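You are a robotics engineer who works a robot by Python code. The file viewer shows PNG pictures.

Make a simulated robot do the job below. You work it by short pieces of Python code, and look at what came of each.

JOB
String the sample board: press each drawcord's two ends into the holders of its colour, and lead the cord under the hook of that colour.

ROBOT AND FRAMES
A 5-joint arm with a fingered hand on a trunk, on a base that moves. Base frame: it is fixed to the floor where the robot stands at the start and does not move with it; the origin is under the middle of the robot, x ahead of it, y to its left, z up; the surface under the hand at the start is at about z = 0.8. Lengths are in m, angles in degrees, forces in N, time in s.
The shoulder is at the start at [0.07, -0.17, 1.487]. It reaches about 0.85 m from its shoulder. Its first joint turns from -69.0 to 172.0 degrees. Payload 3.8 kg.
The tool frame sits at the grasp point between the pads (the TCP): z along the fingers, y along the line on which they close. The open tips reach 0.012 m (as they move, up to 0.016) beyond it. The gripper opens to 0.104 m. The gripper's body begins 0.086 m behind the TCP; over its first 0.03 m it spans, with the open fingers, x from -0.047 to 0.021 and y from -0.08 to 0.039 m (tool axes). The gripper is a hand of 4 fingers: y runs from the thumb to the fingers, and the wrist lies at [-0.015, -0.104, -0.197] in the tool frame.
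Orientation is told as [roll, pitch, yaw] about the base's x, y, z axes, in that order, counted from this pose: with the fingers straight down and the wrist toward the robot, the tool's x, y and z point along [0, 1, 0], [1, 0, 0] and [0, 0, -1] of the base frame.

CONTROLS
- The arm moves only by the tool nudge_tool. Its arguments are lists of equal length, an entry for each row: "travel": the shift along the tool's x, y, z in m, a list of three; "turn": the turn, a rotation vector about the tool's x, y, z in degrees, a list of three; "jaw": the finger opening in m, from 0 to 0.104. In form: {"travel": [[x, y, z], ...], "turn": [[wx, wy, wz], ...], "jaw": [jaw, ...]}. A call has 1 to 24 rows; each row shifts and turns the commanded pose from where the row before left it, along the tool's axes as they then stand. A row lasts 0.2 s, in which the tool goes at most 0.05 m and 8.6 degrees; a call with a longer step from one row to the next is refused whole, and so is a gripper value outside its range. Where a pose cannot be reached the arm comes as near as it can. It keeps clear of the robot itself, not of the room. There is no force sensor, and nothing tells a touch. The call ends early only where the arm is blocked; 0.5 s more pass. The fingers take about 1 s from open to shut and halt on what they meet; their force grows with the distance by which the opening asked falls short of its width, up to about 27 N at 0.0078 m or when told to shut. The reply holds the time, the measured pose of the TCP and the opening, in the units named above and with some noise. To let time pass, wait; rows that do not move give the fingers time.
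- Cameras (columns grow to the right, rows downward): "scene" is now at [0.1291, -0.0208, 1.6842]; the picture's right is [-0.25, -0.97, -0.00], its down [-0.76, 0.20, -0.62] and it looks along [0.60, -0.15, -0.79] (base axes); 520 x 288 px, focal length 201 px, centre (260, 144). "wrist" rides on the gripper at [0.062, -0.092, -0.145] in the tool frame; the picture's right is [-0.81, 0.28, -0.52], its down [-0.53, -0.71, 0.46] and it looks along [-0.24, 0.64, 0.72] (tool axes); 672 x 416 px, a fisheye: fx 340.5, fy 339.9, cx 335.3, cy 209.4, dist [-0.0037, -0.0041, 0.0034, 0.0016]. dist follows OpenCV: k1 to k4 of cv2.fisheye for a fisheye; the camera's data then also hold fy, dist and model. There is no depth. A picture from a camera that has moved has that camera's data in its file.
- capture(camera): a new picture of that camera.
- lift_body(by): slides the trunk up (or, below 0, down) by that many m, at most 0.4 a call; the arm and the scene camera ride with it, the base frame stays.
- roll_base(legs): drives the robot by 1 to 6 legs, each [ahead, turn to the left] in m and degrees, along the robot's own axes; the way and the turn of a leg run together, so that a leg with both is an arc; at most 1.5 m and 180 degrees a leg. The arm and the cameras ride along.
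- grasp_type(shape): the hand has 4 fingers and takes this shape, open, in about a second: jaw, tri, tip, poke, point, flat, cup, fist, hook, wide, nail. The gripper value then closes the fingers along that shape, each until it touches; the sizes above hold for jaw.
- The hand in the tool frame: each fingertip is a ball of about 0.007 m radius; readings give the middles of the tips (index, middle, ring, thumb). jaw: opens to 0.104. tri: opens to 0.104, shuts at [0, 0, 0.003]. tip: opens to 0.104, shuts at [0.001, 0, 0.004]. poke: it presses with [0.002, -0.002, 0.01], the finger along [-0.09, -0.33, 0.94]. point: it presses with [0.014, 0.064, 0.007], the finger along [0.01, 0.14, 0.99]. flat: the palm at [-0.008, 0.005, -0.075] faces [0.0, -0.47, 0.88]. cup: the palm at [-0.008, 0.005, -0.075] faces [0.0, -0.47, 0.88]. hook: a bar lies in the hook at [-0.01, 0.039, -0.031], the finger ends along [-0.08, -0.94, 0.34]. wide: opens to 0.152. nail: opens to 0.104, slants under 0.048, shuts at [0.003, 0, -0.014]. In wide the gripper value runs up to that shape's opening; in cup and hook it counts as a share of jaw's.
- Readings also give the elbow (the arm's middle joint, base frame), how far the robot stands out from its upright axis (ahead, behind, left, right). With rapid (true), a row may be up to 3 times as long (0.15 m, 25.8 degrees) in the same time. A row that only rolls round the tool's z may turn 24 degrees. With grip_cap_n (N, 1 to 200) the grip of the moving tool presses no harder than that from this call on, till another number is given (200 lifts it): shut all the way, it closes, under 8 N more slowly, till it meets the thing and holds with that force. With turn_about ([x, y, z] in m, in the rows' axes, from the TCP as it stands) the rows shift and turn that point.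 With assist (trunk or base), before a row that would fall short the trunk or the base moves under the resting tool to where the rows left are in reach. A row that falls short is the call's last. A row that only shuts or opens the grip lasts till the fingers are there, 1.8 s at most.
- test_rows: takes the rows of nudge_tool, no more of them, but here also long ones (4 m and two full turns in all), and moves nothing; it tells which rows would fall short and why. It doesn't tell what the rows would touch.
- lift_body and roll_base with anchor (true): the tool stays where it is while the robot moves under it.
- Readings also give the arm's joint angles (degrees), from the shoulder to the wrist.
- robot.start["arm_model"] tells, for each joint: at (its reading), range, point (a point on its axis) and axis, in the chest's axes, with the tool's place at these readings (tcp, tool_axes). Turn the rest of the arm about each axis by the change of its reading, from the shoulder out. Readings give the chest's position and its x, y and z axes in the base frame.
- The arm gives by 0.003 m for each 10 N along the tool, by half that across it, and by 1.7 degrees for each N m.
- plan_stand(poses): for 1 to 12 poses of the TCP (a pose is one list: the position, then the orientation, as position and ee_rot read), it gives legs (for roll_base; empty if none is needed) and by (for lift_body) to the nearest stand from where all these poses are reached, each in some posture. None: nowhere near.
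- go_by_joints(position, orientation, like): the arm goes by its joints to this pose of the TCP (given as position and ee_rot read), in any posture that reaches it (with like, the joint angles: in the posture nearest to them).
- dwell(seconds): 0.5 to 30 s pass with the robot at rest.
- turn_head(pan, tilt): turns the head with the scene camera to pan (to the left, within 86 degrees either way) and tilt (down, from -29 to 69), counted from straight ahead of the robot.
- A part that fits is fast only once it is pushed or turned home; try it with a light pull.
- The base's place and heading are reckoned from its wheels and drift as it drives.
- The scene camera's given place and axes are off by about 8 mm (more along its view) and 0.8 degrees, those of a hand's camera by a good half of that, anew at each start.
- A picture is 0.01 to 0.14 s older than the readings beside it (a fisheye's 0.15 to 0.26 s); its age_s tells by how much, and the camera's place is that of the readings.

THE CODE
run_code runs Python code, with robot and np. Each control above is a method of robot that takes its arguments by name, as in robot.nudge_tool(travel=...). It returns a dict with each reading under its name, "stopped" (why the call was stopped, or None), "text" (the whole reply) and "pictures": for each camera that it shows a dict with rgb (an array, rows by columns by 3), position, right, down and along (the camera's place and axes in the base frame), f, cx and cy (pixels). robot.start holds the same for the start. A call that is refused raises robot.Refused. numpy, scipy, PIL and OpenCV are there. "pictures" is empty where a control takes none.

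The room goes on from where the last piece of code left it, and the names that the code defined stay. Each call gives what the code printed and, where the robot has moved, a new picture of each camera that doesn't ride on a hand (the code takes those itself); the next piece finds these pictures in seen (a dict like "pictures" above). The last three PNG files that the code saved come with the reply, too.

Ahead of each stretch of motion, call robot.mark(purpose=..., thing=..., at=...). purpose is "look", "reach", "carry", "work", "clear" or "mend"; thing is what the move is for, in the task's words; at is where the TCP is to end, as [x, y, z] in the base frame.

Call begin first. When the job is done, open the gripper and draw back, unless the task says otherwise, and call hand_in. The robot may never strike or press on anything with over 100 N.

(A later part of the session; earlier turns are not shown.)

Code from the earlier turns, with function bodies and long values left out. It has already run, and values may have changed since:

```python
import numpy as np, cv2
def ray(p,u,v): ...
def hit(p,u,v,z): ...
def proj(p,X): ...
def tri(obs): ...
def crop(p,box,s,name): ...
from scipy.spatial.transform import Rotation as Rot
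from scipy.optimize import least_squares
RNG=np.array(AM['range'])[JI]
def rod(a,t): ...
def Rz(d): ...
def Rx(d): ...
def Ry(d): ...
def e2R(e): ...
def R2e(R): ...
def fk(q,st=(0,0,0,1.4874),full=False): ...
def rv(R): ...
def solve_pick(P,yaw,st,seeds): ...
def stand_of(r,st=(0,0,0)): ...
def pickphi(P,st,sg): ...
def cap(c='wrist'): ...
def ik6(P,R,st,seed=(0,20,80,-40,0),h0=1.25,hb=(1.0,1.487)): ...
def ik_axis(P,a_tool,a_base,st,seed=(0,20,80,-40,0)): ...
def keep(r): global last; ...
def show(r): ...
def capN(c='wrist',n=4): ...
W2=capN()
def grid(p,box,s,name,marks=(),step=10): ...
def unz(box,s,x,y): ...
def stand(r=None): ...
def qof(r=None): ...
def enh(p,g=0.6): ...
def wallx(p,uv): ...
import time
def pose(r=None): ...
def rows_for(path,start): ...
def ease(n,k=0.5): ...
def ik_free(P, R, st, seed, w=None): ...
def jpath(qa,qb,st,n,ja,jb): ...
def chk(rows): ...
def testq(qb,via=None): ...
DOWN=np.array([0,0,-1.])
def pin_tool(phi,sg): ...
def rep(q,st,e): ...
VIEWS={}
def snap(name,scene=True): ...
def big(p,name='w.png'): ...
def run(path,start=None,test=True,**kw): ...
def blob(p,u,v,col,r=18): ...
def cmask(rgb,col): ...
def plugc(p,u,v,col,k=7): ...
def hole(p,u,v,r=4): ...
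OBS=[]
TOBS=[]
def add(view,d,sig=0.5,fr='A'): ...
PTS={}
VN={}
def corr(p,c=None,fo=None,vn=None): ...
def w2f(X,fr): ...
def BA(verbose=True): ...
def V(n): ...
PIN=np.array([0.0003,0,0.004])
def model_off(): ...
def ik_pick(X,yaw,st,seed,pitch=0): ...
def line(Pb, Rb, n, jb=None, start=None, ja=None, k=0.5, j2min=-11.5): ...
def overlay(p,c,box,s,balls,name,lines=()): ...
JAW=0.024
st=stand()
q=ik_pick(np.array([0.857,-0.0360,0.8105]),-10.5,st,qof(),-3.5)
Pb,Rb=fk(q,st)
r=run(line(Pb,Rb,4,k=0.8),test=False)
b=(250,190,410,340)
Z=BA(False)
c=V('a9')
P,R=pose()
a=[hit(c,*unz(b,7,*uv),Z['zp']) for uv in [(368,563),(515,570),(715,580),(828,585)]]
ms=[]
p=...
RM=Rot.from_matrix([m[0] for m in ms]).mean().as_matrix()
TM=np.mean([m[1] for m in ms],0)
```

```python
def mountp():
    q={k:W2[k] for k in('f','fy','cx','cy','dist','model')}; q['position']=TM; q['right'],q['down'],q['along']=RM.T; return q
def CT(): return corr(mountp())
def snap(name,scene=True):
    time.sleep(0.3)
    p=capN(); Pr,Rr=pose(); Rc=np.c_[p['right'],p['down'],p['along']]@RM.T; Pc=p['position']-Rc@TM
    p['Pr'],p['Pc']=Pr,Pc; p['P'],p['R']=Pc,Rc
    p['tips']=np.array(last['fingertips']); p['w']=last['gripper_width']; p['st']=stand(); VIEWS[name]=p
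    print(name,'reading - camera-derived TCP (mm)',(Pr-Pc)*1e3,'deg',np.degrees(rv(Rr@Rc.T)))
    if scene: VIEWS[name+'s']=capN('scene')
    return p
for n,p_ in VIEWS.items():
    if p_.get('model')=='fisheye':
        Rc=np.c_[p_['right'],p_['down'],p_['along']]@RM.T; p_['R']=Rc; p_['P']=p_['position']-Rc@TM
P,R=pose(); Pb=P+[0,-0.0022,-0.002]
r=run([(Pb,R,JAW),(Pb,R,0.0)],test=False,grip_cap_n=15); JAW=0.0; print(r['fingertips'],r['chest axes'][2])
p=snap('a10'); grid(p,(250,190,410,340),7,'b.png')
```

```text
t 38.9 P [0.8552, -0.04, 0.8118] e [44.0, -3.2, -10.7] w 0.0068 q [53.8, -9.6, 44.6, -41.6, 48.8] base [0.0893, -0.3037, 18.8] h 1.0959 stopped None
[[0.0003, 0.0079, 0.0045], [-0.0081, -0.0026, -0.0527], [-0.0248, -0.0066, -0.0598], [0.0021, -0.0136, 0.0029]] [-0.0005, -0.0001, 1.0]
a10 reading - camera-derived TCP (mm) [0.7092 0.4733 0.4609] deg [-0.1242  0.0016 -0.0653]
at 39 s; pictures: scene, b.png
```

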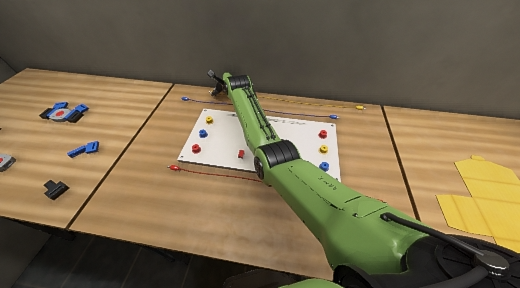

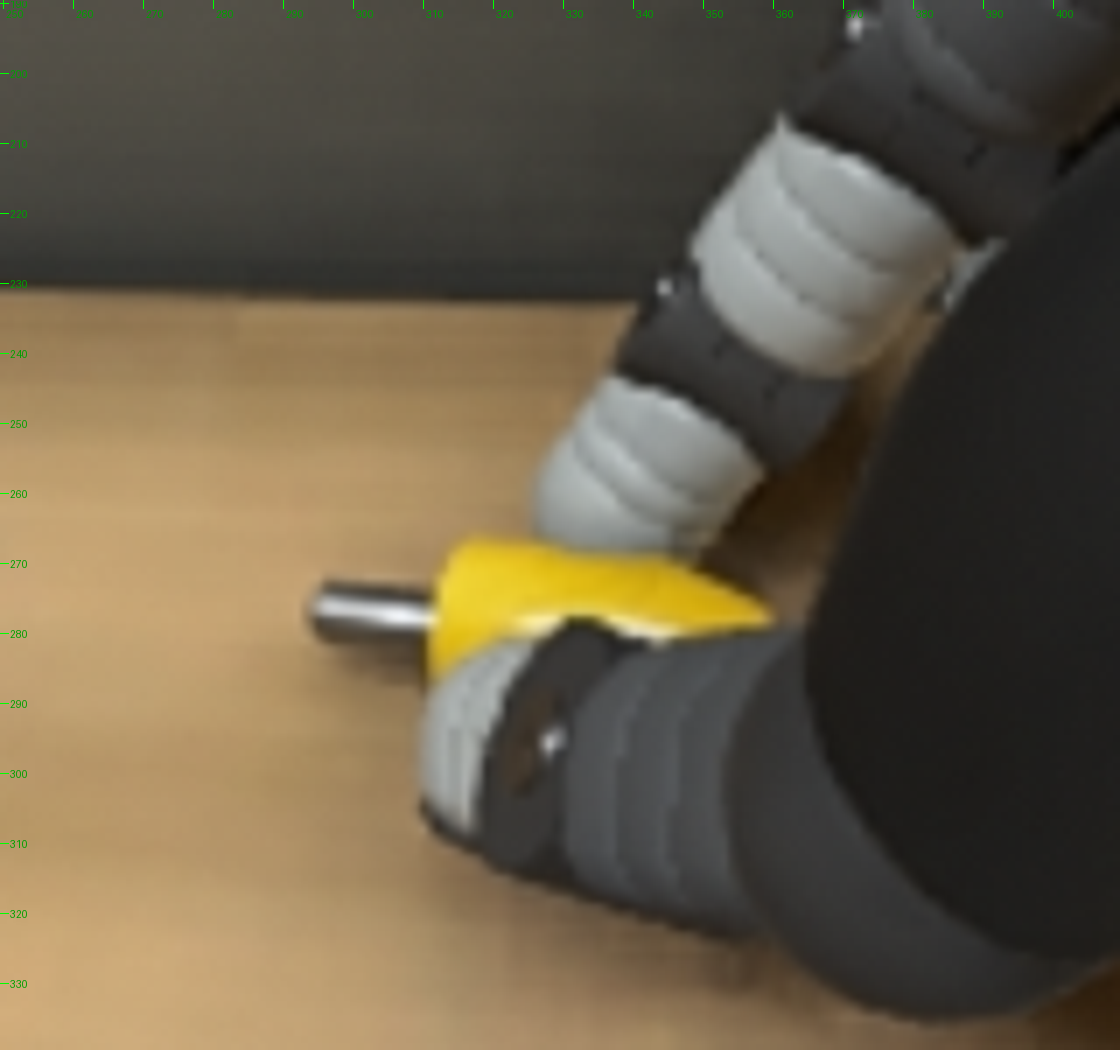

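```python
print(PTS['yL'])
for hd in (35,38,41,44,47):
    for h in (1.25,1.3,1.35):
        st=(*stand()[:2],hd,h)
        q2,e2=ik_axis(PTS['yL']+[0,0,0.012],pin_tool(44,1),DOWN,st,seed=(10,10,90,-30,-60))
        print(hd,h,rep(q2,st,e2))
robot.mark(purpose='carry',thing='yellow drawcord, left end',at=[0.685,-0.060,0.84])
st=stand(); P,R=pose()
q=ik_pick(np.array([0.842,-0.040,0.832]),-9,st,qof(),-2); print(rep(q,st,0))
Pb,Rb=fk(q,st)
r=run(line(Pb,Rb,4,k=0.8)); print(r['fingertips'])
p=snap('a11'); grid(p,(250,190,410,340),7,'b.png')
```

```text
[ 0.6872 -0.0601  0.8276]
35 1.25 q[ 15  -5  93 -51 -66] e[-46   0  84] elbow[ 0.32 -0.31  0.93] wrist z 0.99 
35 1.3 q[ 14  -5  84 -42 -66] e[-46   0  83] elbow[ 0.31 -0.32  0.98] wrist z 0.99 
35 1.35 q[ 14  -5  73 -31 -65] e[-46   0  83] elbow[ 0.32 -0.32  1.03] wrist z 0.99 
38 1.25 q[ 13  -2  95 -52 -62] e[-46   0  83] elbow[ 0.33 -0.32  0.93] wrist z 0.99 
38 1.3 q[ 12  -2  86 -42 -62] e[-46   0  83] elbow[ 0.32 -0.32  0.97] wrist z 0.99 
38 1.35 q[ 13  -1  75 -32 -62] e[-46   0  83] elbow[ 0.32 -0.32  1.03] wrist z 0.99 
41 1.25 q[ 12   2  97 -52 -57] e[-46   0  83] elbow[ 0.33 -0.33  0.92] wrist z 0.99 
41 1.3 q[ 11   2  88 -43 -58] e[-46   0  83] elbow[ 0.33 -0.33  0.97] wrist z 0.99 
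41 1.35 q[ 11   2  78 -33 -58] e[-46   0  83] elbow[ 0.33 -0.33  1.02] wrist z 0.99 
44 1.25 q[ 10   6  99 -53 -53] e[-46   0  83] elbow[ 0.34 -0.34  0.92] wrist z 0.99 
44 1.3 q[  9   6  90 -43 -53] e[-46   0  83] elbow[ 0.34 -0.34  0.97] wrist z 0.99 
44 1.35 q[  9   5  80 -33 -54] e[-46   0  83] elbow[ 0.34 -0.34  1.02] wrist z 0.99 
47 1.25 q[  9  10 100 -53 -48] e[-46   0  82] elbow[ 0.36 -0.35  0.92] wrist z 0.99 
47 1.3 q[  7   9  92 -43 -49] e[-46   0  83] elbow[ 0.35 -0.35  0.97] wrist z 0.99 
47 1.35 q[  7   9  82 -33 -50] e[-46   0  84] elbow[ 0.34 -0.35  1.02] wrist z 0.99 
q[ 53 -10  52 -51  47] e[42 -2 -9] elbow[ 0.46 -0.29  0.92] wrist z 0.97 
t 40.0 P [0.8421, -0.0422, 0.8326] e [41.8, -2.1, -8.9] w 0.0067 q [52.8, -10.1, 52.5, -50.9, 46.9] base [0.0893, -0.3037, 18.8] h 1.0958 stopped None
[[0.0002, 0.0098, 0.0039], [-0.0075, -0.0026, -0.0589], [-0.0251, -0.004, -0.0658], [0.001, -0.0141, 0.0024]]
a11 reading - camera-derived TCP (mm) [ 0.0674  1.3241 -0.4327] deg [-0.0048  0.0096  0.0069]
at 40 s; pictures: scene, b.png
```

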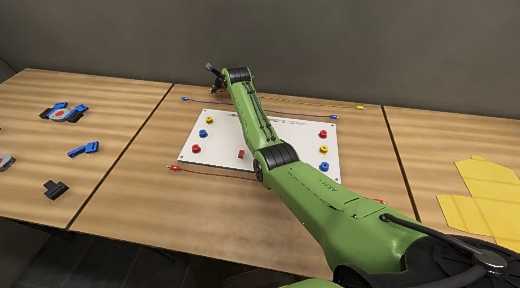

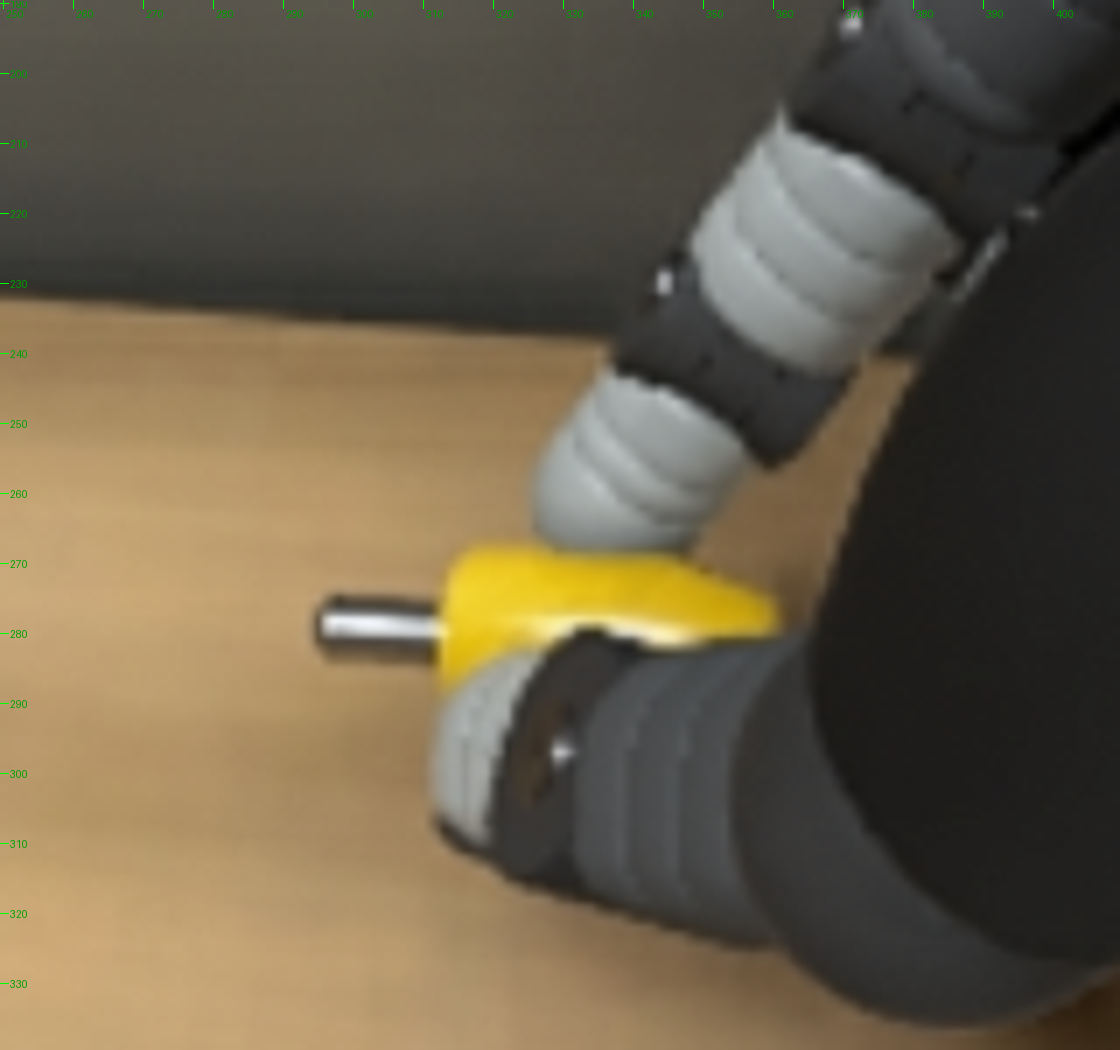

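```python
x0,y0=stand()[:2]
stI=(x0,y0,37,1.251)
qI,e=ik_axis(PTS['yL']+[-0.01,-0.01,0.075],pin_tool(44,1),DOWN,stI,seed=(10,0,90,-50,-60)); print(rep(qI,stI,e))
st=(x0,y0,stand()[2],1.251)
path=jpath(qof(),qI,st,18,0,0)
for a in path[::2]: print(a[0],R2e(a[1]),a[1]@pin_tool(44,1))
print(chk(rows_for(path,fk(qof(),st))))
assert max(a[0][0] for a in path)<0.85 and min(a[0][2] for a in path)>0.89
r=keep(robot.lift_body(by=0.155)); show(r)
st=stand(); r=run(jpath(qof(),qI,st,18,0,0),start=fk(qof(),st))
p=snap('a12'); big(p); big(VIEWS['a12s'],'s.png')
```

```text
q[ 15  -3 106 -65 -63] e[-46   0  83] elbow[ 0.33 -0.31  0.93] wrist z 1.05 
[ 0.838  -0.0499  0.982 ] [39.5661 -4.0073 -7.1576] [ 0.1296  0.9886 -0.0771]
[ 0.8301 -0.0672  0.9673] [33.0986 -8.6951 -1.7197] [ 0.058   0.9807 -0.1869]
[ 0.8192 -0.0908  0.95  ] [ 23.8613 -13.6034   6.1359] [-0.0198  0.9421 -0.3346]
[ 0.8054 -0.1195  0.9326] [ 12.0615 -17.3387  16.2864] [-0.0867  0.8588 -0.505 ]
[ 0.7896 -0.1512  0.9177] [ -1.4376 -18.6561  27.977 ] [-0.1279  0.7266 -0.675 ]
[ 0.7724 -0.1832  0.9071] [-15.0576 -16.9947  39.749 ] [-0.136   0.5556 -0.8202]
[ 0.755  -0.2127  0.9016] [-27.1686 -12.8128  50.092 ] [-0.1129  0.3681 -0.9229]
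[ 0.7389 -0.2375  0.9003] [-36.8004  -7.3508  58.1518] [-0.0692  0.1916 -0.979 ]
[ 0.7256 -0.2558  0.9016] [-43.6432  -2.1034  63.7385] [-0.0207  0.0511 -0.9985]
(np.float64(0.019316832960475972), np.float64(7.58481409113156))
t 42.4 P [0.8429, -0.0422, 0.9863] e [41.8, -2.1, -8.9] w 0.0063 q [53.0, -10.2, 52.1, -50.7, 46.9] base [0.0893, -0.3037, 18.8] h 1.251 stopped None
t 47.7 P [0.721, -0.2634, 0.9046] e [-45.8, -0.1, 65.4] w 0.0057 q [15.0, -2.9, 106.1, -65.0, -63.1] base [0.0893, -0.3037, 18.8] h 1.251 stopped None
a12 reading - camera-derived TCP (mm) [-0.0891 -0.1924  0.3839] deg [0.2099 0.0378 0.0684]
at 48 s; pictures: scene, w.png, s.png
```

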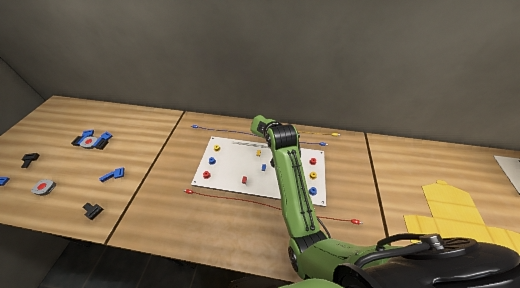

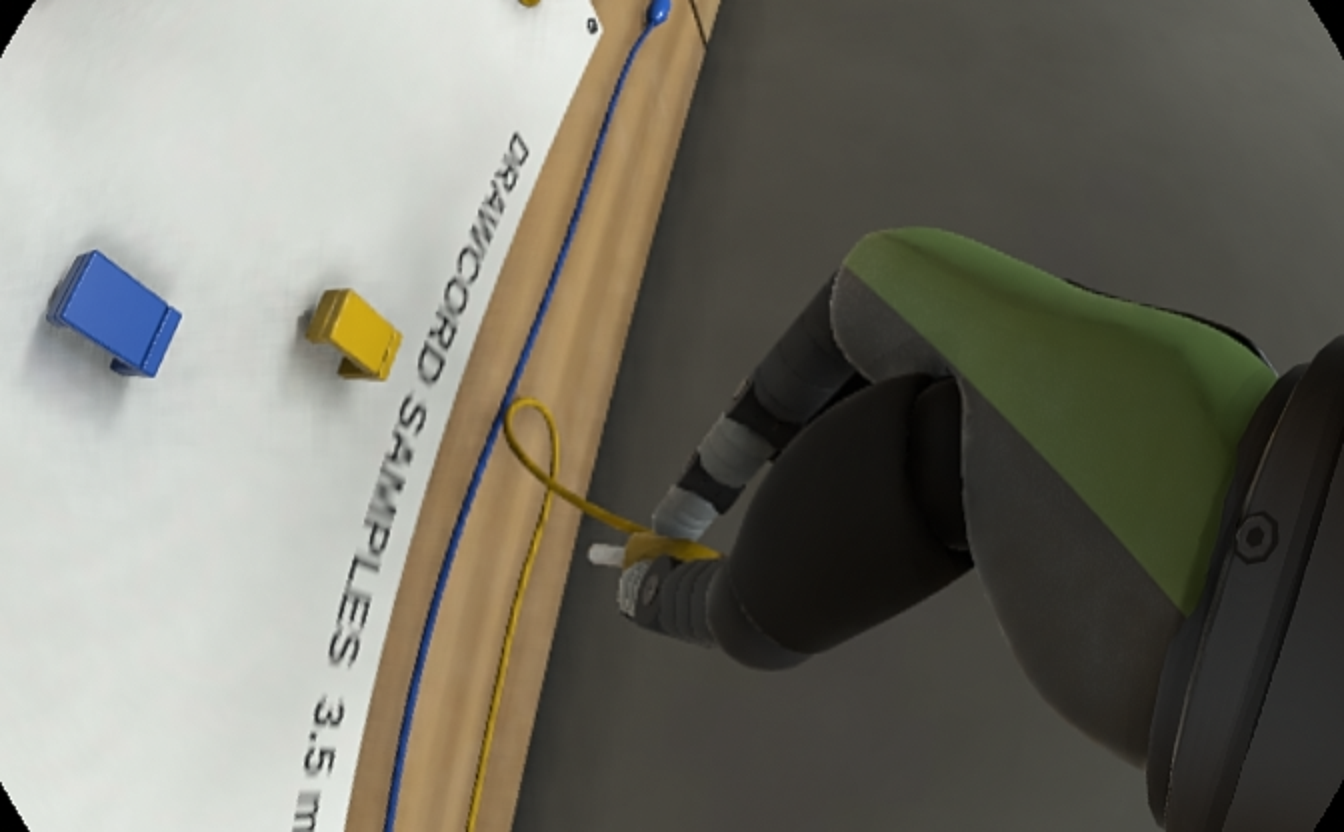

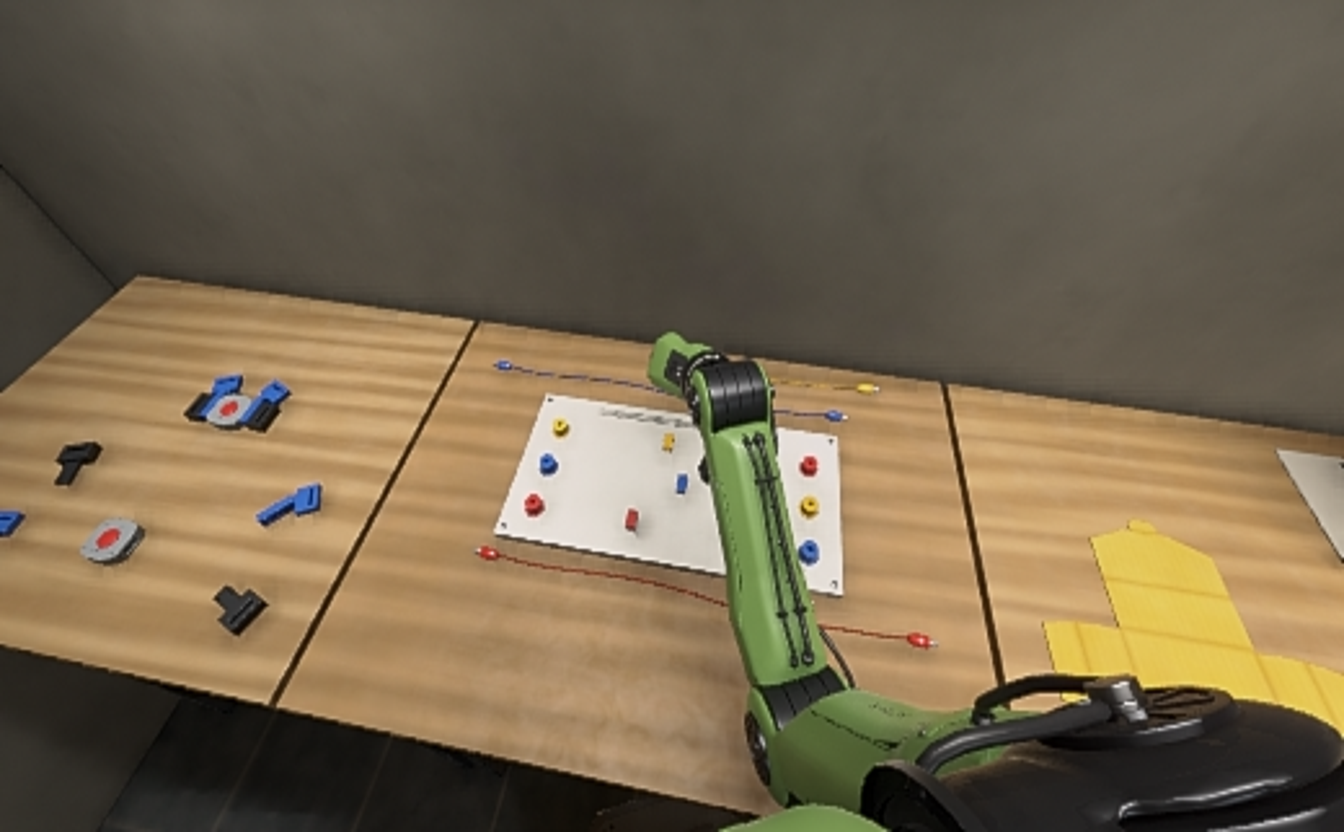

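```python
r=keep(robot.roll_base(legs=[[0,18.2]])); show(r); print(r['fingertips'])
p=snap('b1'); big(p); big(VIEWS['b1s'],'s.png')
```

```text
t 49.2 P [0.6789, -0.0705, 0.9034] e [-46.0, 0.2, 83.7] w 0.0057 q [15.1, -2.9, 105.9, -65.1, -63.5] base [0.0901, -0.3046, 37.2] h 1.251 stopped None
[[0.0002, 0.0098, 0.0039], [-0.0075, -0.0026, -0.0589], [-0.0251, -0.004, -0.0658], [0.0024, -0.0134, 0.0033]]
b1 reading - camera-derived TCP (mm) [ 0.508  -1.5545 -1.3656] deg [ 0.0219 -0.0079  0.01  ]
at 50 s; pictures: scene, w.png, s.png
```

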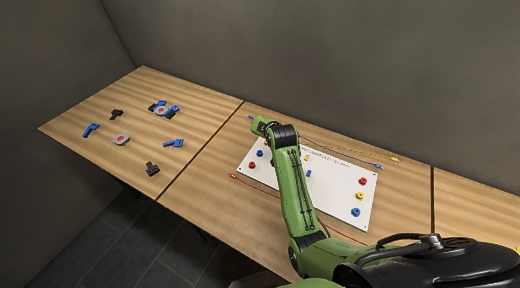

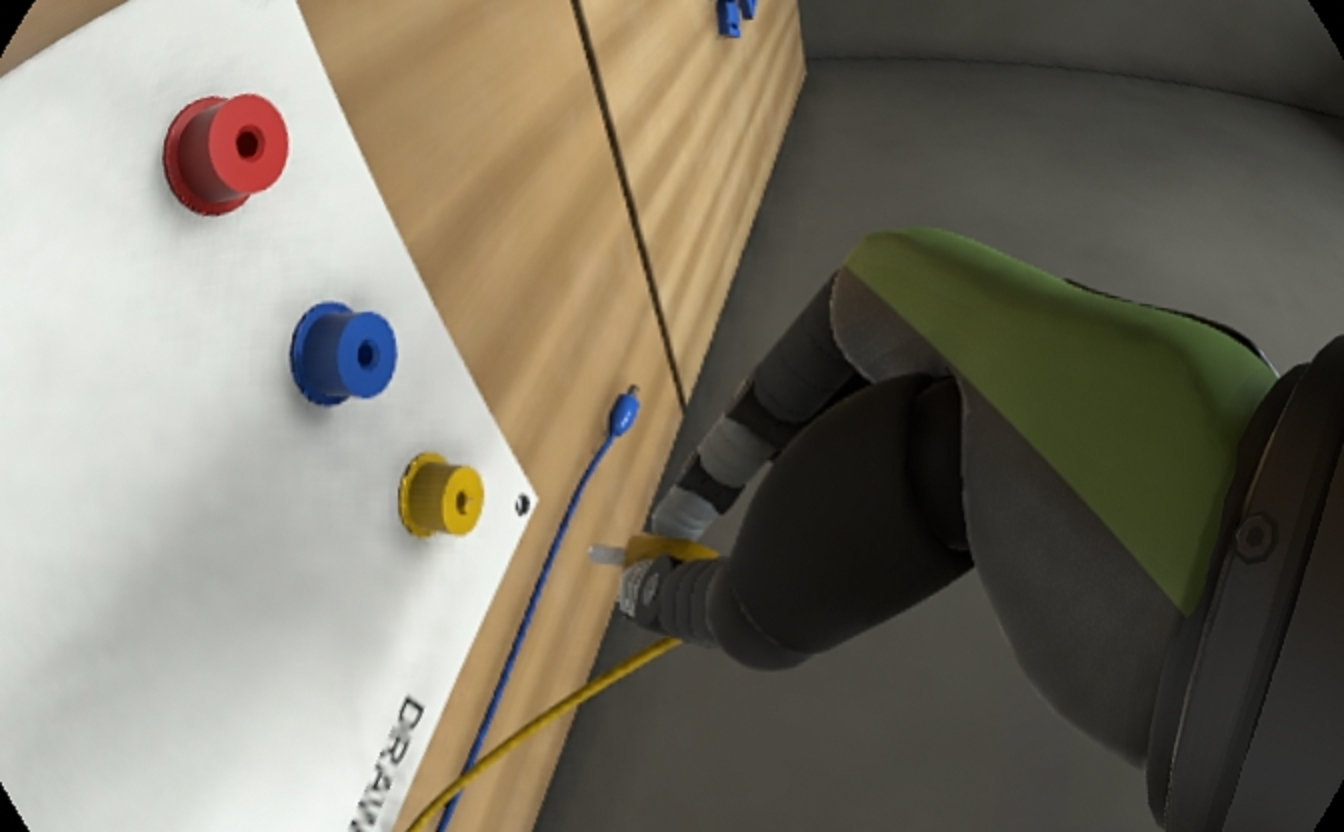

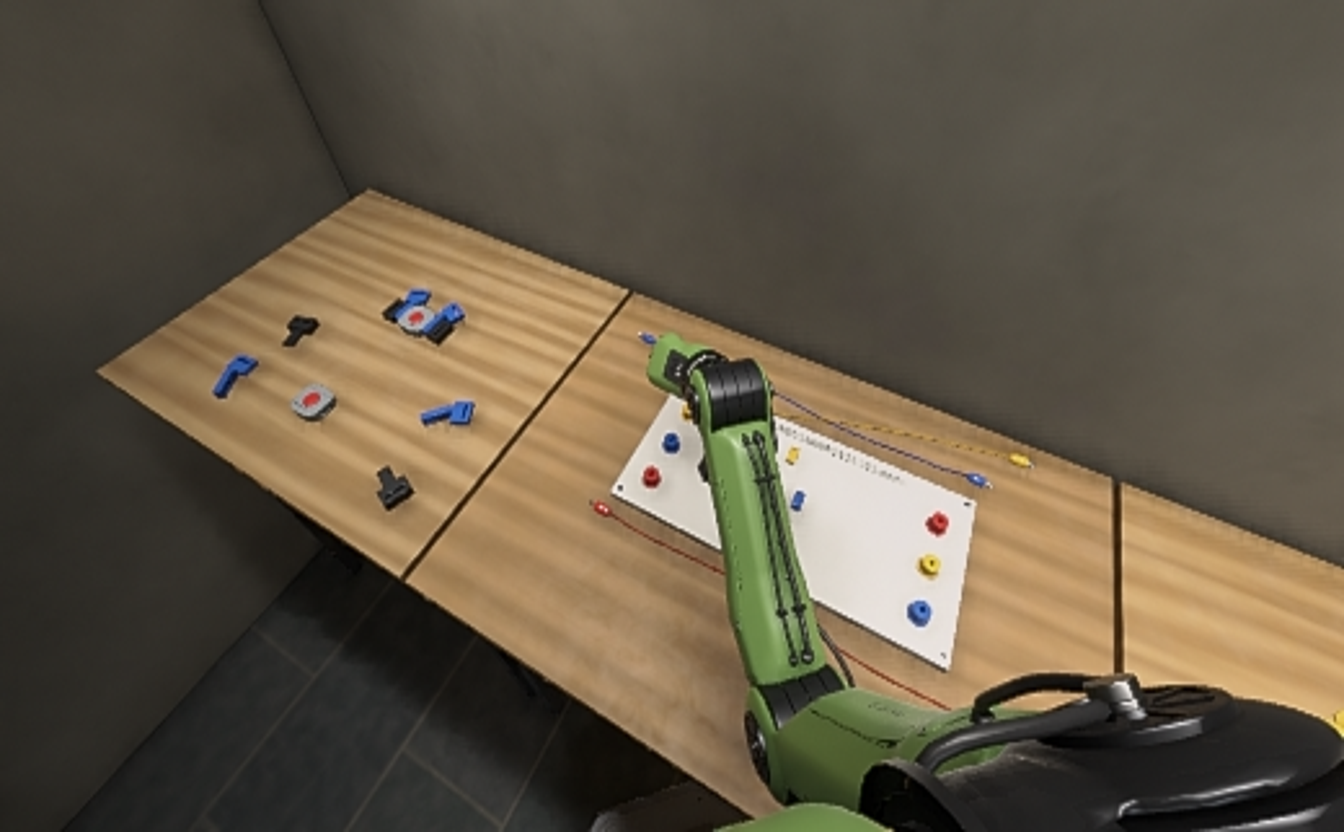

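```python
grid(enh(p,0.7),(190,190,370,320),8,'a.png'); grid(enh(p,0.7),(70,35,210,210),7,'b.png'); grid(VIEWS['b1s'],(220,120,420,270),7,'s.png')
```

```text
at 50 s; pictures: a.png, b.png, s.png
```

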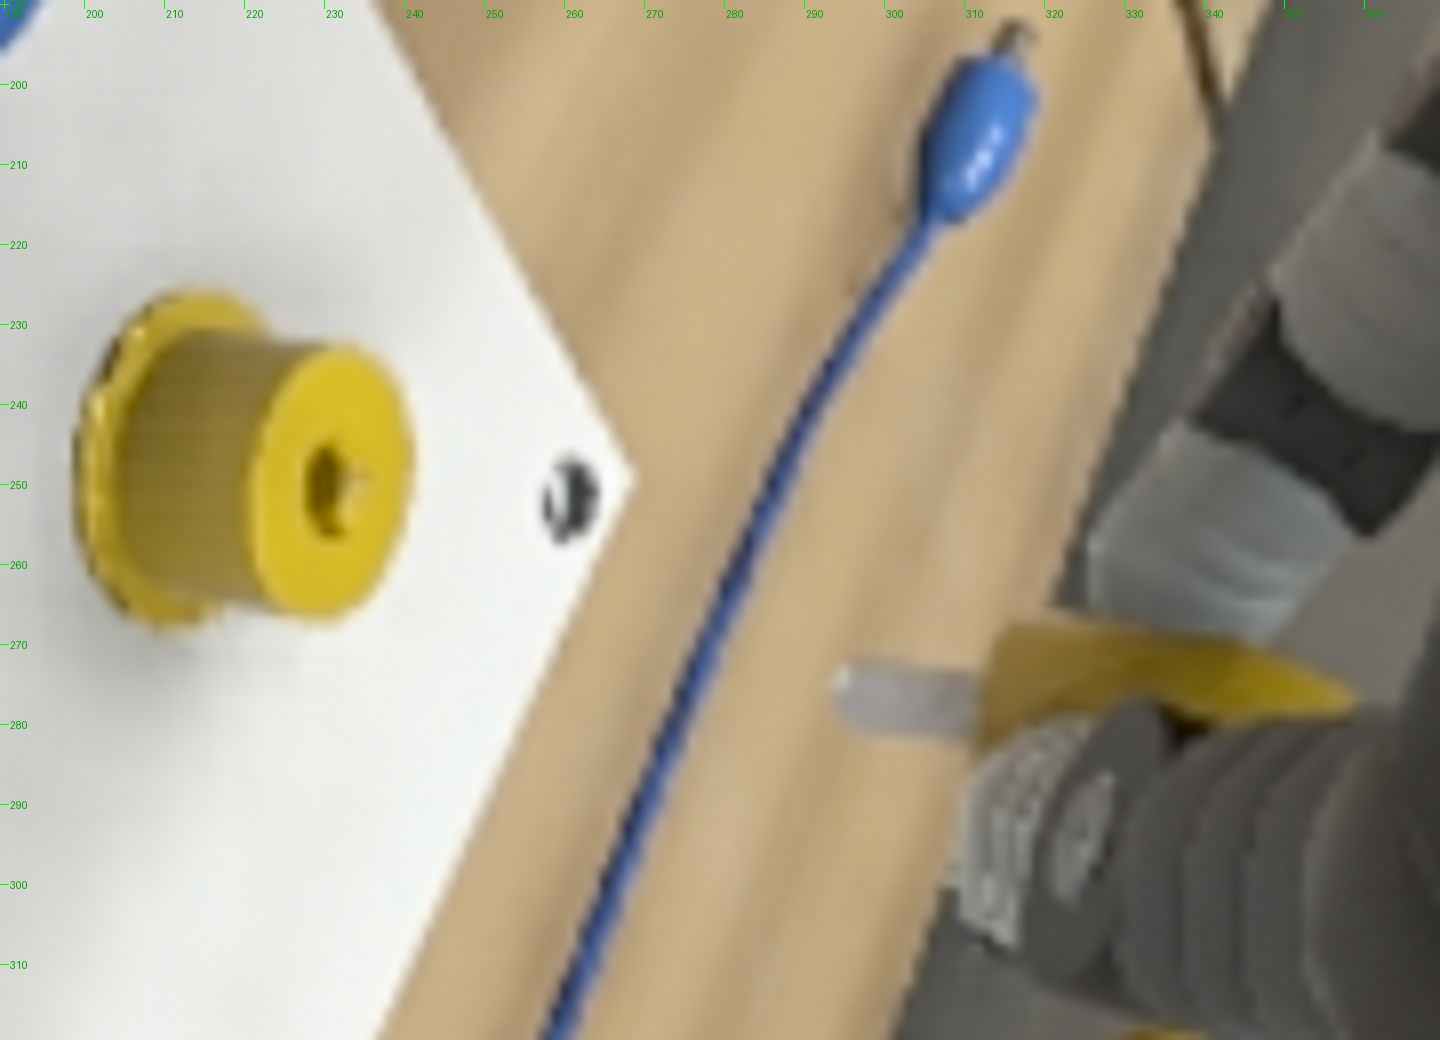

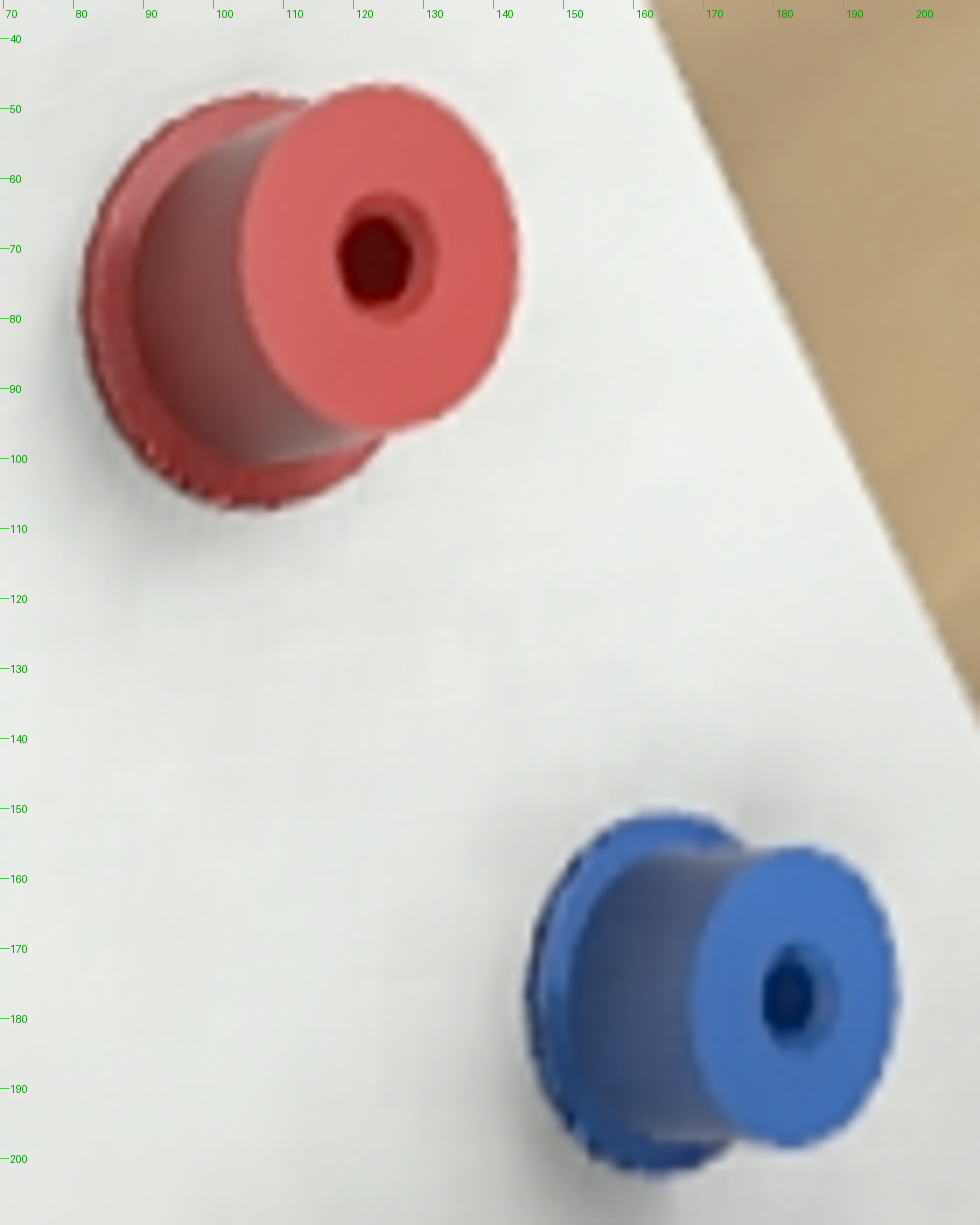

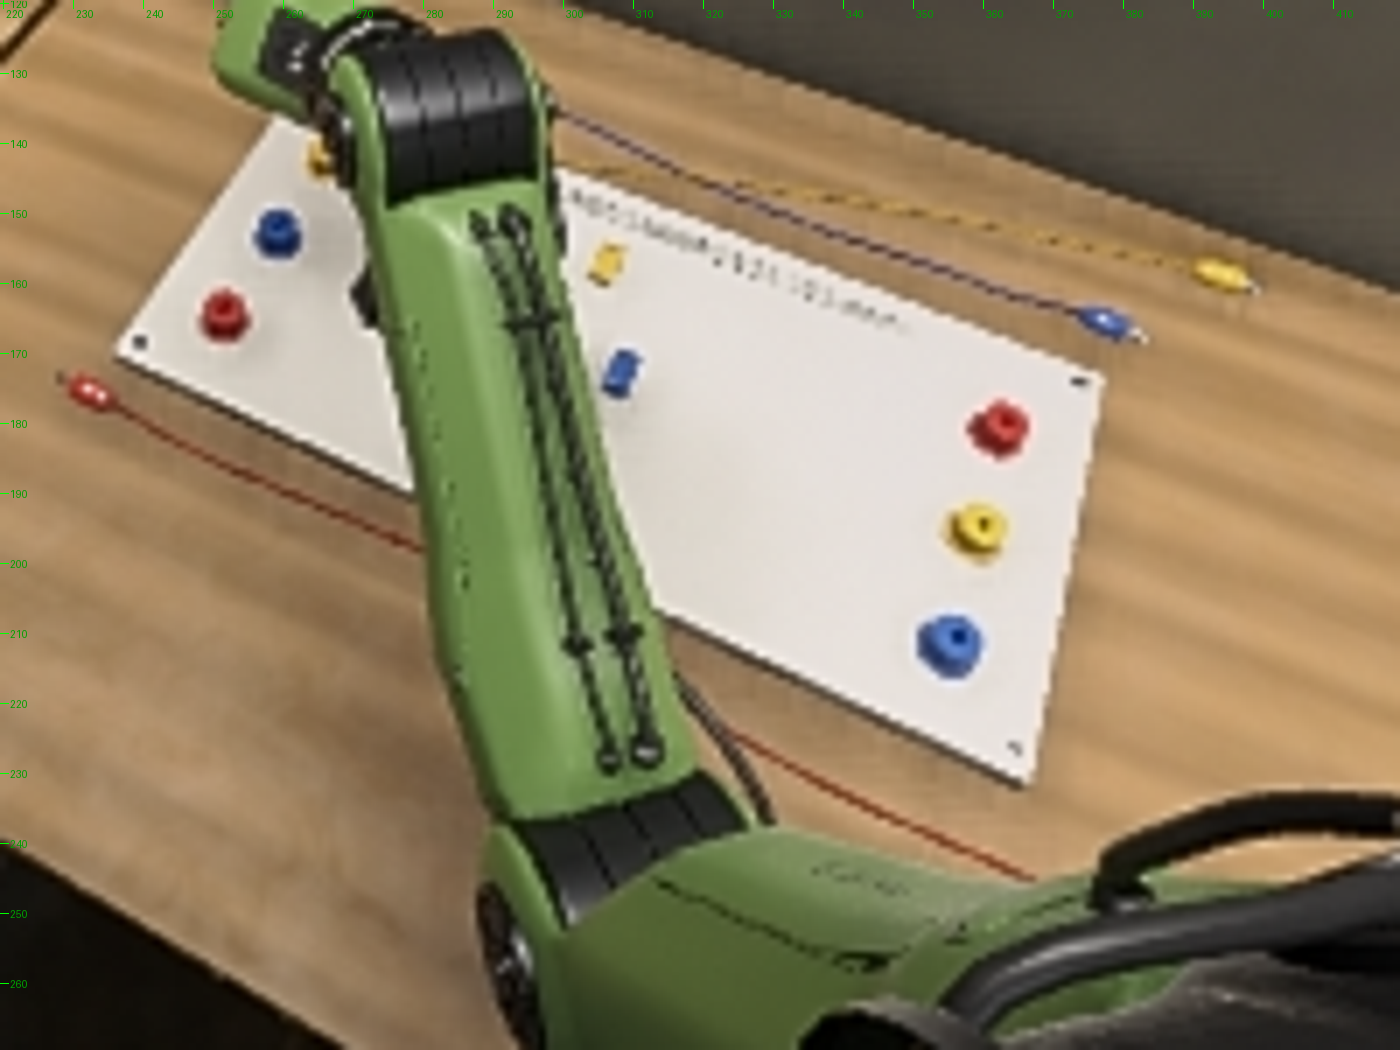

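```python
b=(190,190,370,320); b2=(70,35,210,210)
add('b1',dict(yL=unz(b,8,331,487),c1=unz(b,8,637,478),s1=unz(b,8,570,498),pbL=unz(b,8,976,135),rL=unz(b2,7,385,258),bL=unz(b2,7,799,997)),0.4,'B')
b=(220,120,420,270)
add('b1s',{k:unz(b,7,*v) for k,v in dict(bL=(277,224),rL=(223,305),rR=(1006,421),yR=(984,522),bR=(958,636),prL=(90,393),pbR=(1104,323),c2=(1105,374),c3=(1030,784),c4=(112,352),hy=(607,260),hb=(621,370)).items()},0.5,'B')
b=(0,0,672,416)
add('a12',dict(hb=unz(b,2,115,310),hy=unz(b,2,361,332),c1=unz(b,2,602,33),s1=unz(b,2,592,25)),0.8)
b=(250,190,410,340)
TOBS.append(('a9',np.array([0.0002,0.0198,0.004]),*unz(b,7,666,392),1.0))
Z=BA()
for v in ('b1','a12'): print(v,np.degrees(VN[v][:3]),VN[v][3:]*1e3)
# plug in the tool frame from the moment of closing
p10=VIEWS['a10']; c=V('a10')
a=[p10['R'].T@(hit(c,*unz(b,7,*uv),Z['zp'])-p10['P']) for uv in [(305,608),(450,617)]]; print(a,(a[0]-a[1])/np.linalg.norm(a[0]-a[1]))
print(w2f(PTS['yL'],'B'))
```

```text
cost 43.7 n 92 w rot deg [-0.5317 -0.0426 -0.2659] t mm [-0.9698 -0.7243  8.7995] sd [0.128  0.1403 0.1328] [0.5802 0.5757 1.5004]
s [ 0.8129 -0.0206 -0.1308] [-5.8836  4.467  -9.7568] Z {'zp': np.float64(0.8063), 'zb': np.float64(0.8128), 'zs': np.float64(0.8283), 'zh': np.float64(0.8313), 'zw': np.float64(0.8139)} [0.0011 0.001  0.0014 0.0016 0.001 ] F {'B': array([-0.0006,  0.0002,  0.0028]), 'A': array([0., 0., 0.])}
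  big a6 pyL [-0.8907 -0.3655]
bL [ 0.6228 -0.0556  0.8283]
bR [ 0.5282 -0.4288  0.8283]
c1 [ 0.7501 -0.0221  0.8128]
c2 [ 0.7114 -0.4887  0.8127]
c3 [ 0.4821 -0.4704  0.8128]
c4 [ 0.5197 -0.004   0.8128]
hb [ 0.6034 -0.2549  0.8313]
hr [ 0.5474 -0.1906  0.8313]
hy [ 0.667  -0.2304  0.8313]
pbL [0.8064 0.0672 0.8063]
pbR [ 0.7536 -0.4891  0.8063]
prL [ 0.4969 -0.0015  0.8063]
prR [ 0.44   -0.5586  0.8063]
pyL [ 0.8609 -0.0373  0.8063]
pyR [ 0.8119 -0.5926  0.8064]
rL [ 0.56   -0.0503  0.8283]
rR [ 0.6523 -0.439   0.8283]
s1 [ 0.7386 -0.0318  0.8139]
s2 [ 0.7021 -0.4771  0.8138]
tyL [ 0.8596 -0.0176  0.8108]
yL [ 0.6852 -0.0613  0.8283]
yR [ 0.5902 -0.434   0.8283]
b1 [-0.032   0.0433 -0.015 ] [-0.084  -0.0368 -0.3608]
a12 [-0.0045 -0.0341 -0.0197] [ 0.4167 -0.0741  0.1818]
[array([ 0.0155, -0.0034,  0.0218]), array([ 0.007 , -0.002 ,  0.0137])] [ 0.7177 -0.1101  0.6876]
[ 0.6863 -0.0618  0.8283]
at 50 s; pictures: none, as the robot has not moved
```

```python
bw=(90,80,300,160); ba=(220,280,380,416)
for nm,a,b_ in [('tip',(1387,294),(497,464)),('front',(1358,260),(424,452)),('rear',(1293,183),(228,412))]:
    print(nm,tri([(V('w2'),*unz(bw,7,*a)),(V('a0'),*unz(ba,8,*b_))]))
grid(enh(VIEWS['w2']),(262,92,302,132),20,'a.png'); grid(enh(VIEWS['b1']),(285,250,365,310),14,'b.png')
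```

```text
tip (array([ 0.7508, -0.5092,  0.8081]), [array([ 0.4, -0. ]), array([-0.4,  0.4])])
front (array([ 0.7514, -0.4999,  0.8082]), [array([ 0.4, -0. ]), array([-0.4,  0.4])])
rear (array([ 0.7559, -0.4763,  0.805 ]), [array([ 0., -0.]), array([-0.,  0.])])
at 50 s; pictures: a.png, b.png
```

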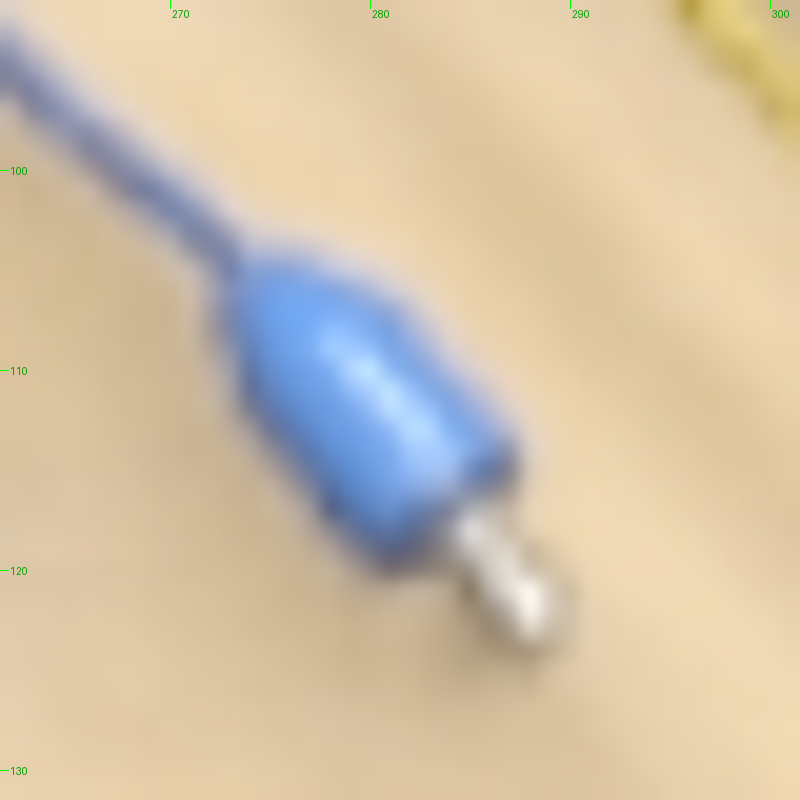

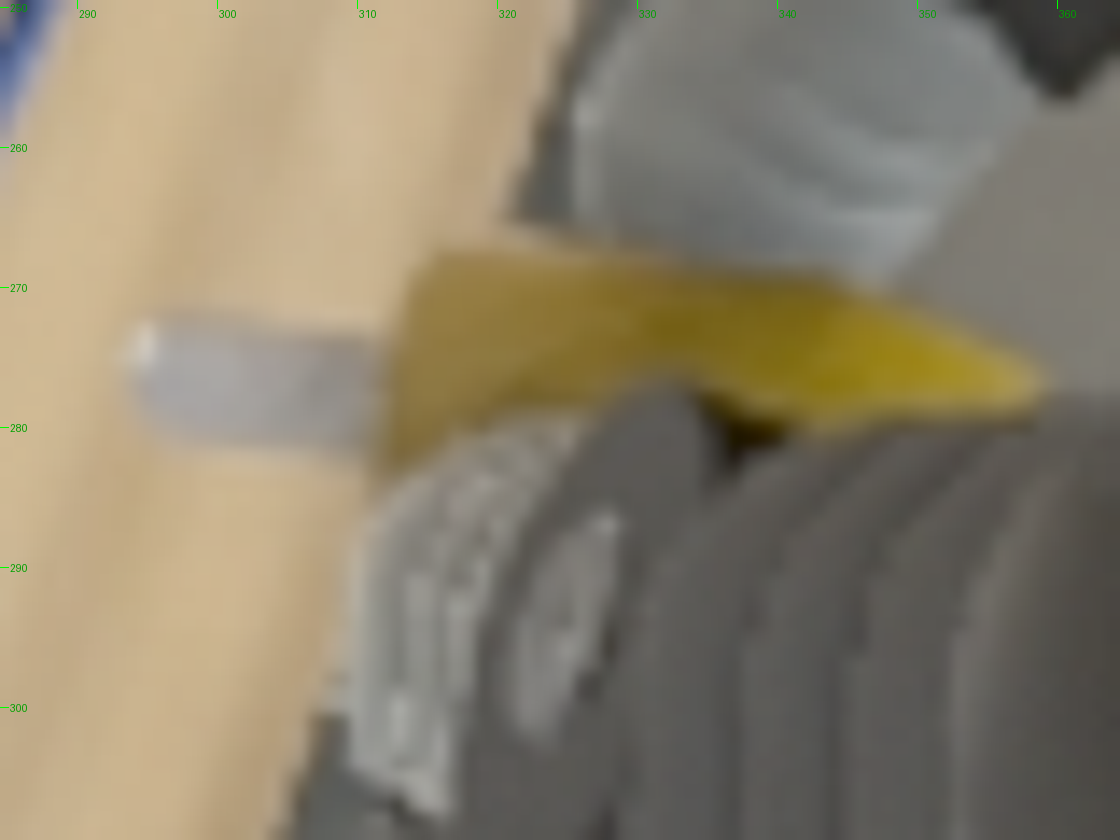

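```python
b=(250,190,410,340); ct=CT()
def tool_pt(view,uv,z):
    p=VIEWS[view]; c=corr(p); return p['R'].T@(hit(c,*uv,z)-p['P'])
def along_ray(uv,X):
    ct=CT(); d=ray(ct,*uv); return ct['position']+d*np.linalg.norm(X-ct['position'])
t0=tool_pt('a10',(293.2,276.3),0.8078); m0=tool_pt('a10',(332,279.5),0.8063)
TIP=along_ray((293.7,276.1),t0); MID=along_ray((332.5,279.3),m0); AXT=(TIP-MID)/np.linalg.norm(TIP-MID); print(TIP,MID,AXT,np.linalg.norm(TIP-MID))
def ik_ins(X,st,seed,tip=None,ax=None,dirn=DOWN):
    tip=TIP if tip is None else tip; ax=AXT if ax is None else ax
    def f(x):
        p,Rr=fk(x,st); return np.r_[(p+Rr@tip-X)*5,Rr@ax-dirn]
    r=least_squares(f,np.clip(seed,RNG[:,0]+.01,RNG[:,1]-.01),bounds=(RNG[:,0],RNG[:,1]),x_scale=50); assert r.cost<1e-8,r.cost
    return r.x
def cur(view):
    # best estimate of the TCP pose for a fresh view: camera-derived, with that view's fitted noise
    p=VIEWS[view]; vn=VN.get(view,np.zeros(6)); D=Rot.from_rotvec(vn[:3]).as_matrix(); R=D@p['R']; return p['position']+vn[3:]-R@TM,R
H=w2f(PTS['yL'],'B'); st=stand()
q=ik_ins(H+[0,0,0.006],st,qof()); print(rep(q,st,0))
Pb,Rb=fk(q,st); s0=cur('b1')
r=run(line(Pb,Rb,7,start=s0,k=0.8),start=s0); print(Pb,R2e(Rb))
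p=snap('b2'); grid(enh(p,0.7),(230,230,370,330),10,'a.png',marks=[proj(corr(p),H),(*proj(CT(),TIP),(255,0,0))]); big(p)
```

```text
[ 0.0158 -0.004   0.02  ] [-0.0005 -0.0013  0.0065] [ 0.7633 -0.1257  0.6337] 0.021305446071317423
q[  9  -3  99 -44 -61] e[-50  -7  82] elbow[ 0.3  -0.33  0.92] wrist z 0.98 
t 51.5 P [0.6812, -0.0602, 0.8589] e [-50.4, -7.1, 82.4] w 0.0057 q [9.6, -3.6, 98.7, -44.0, -61.8] base [0.0902, -0.3046, 37.2] h 1.251 stopped None
[ 0.6812 -0.0602  0.8595] [-50.3027  -7.2197  82.2779]
b2 reading - camera-derived TCP (mm) [-1.0448 -2.1351 -0.2143] deg [ 0.1336 -0.0482 -0.1282]
at 51 s; pictures: scene, a.png, w.png
```

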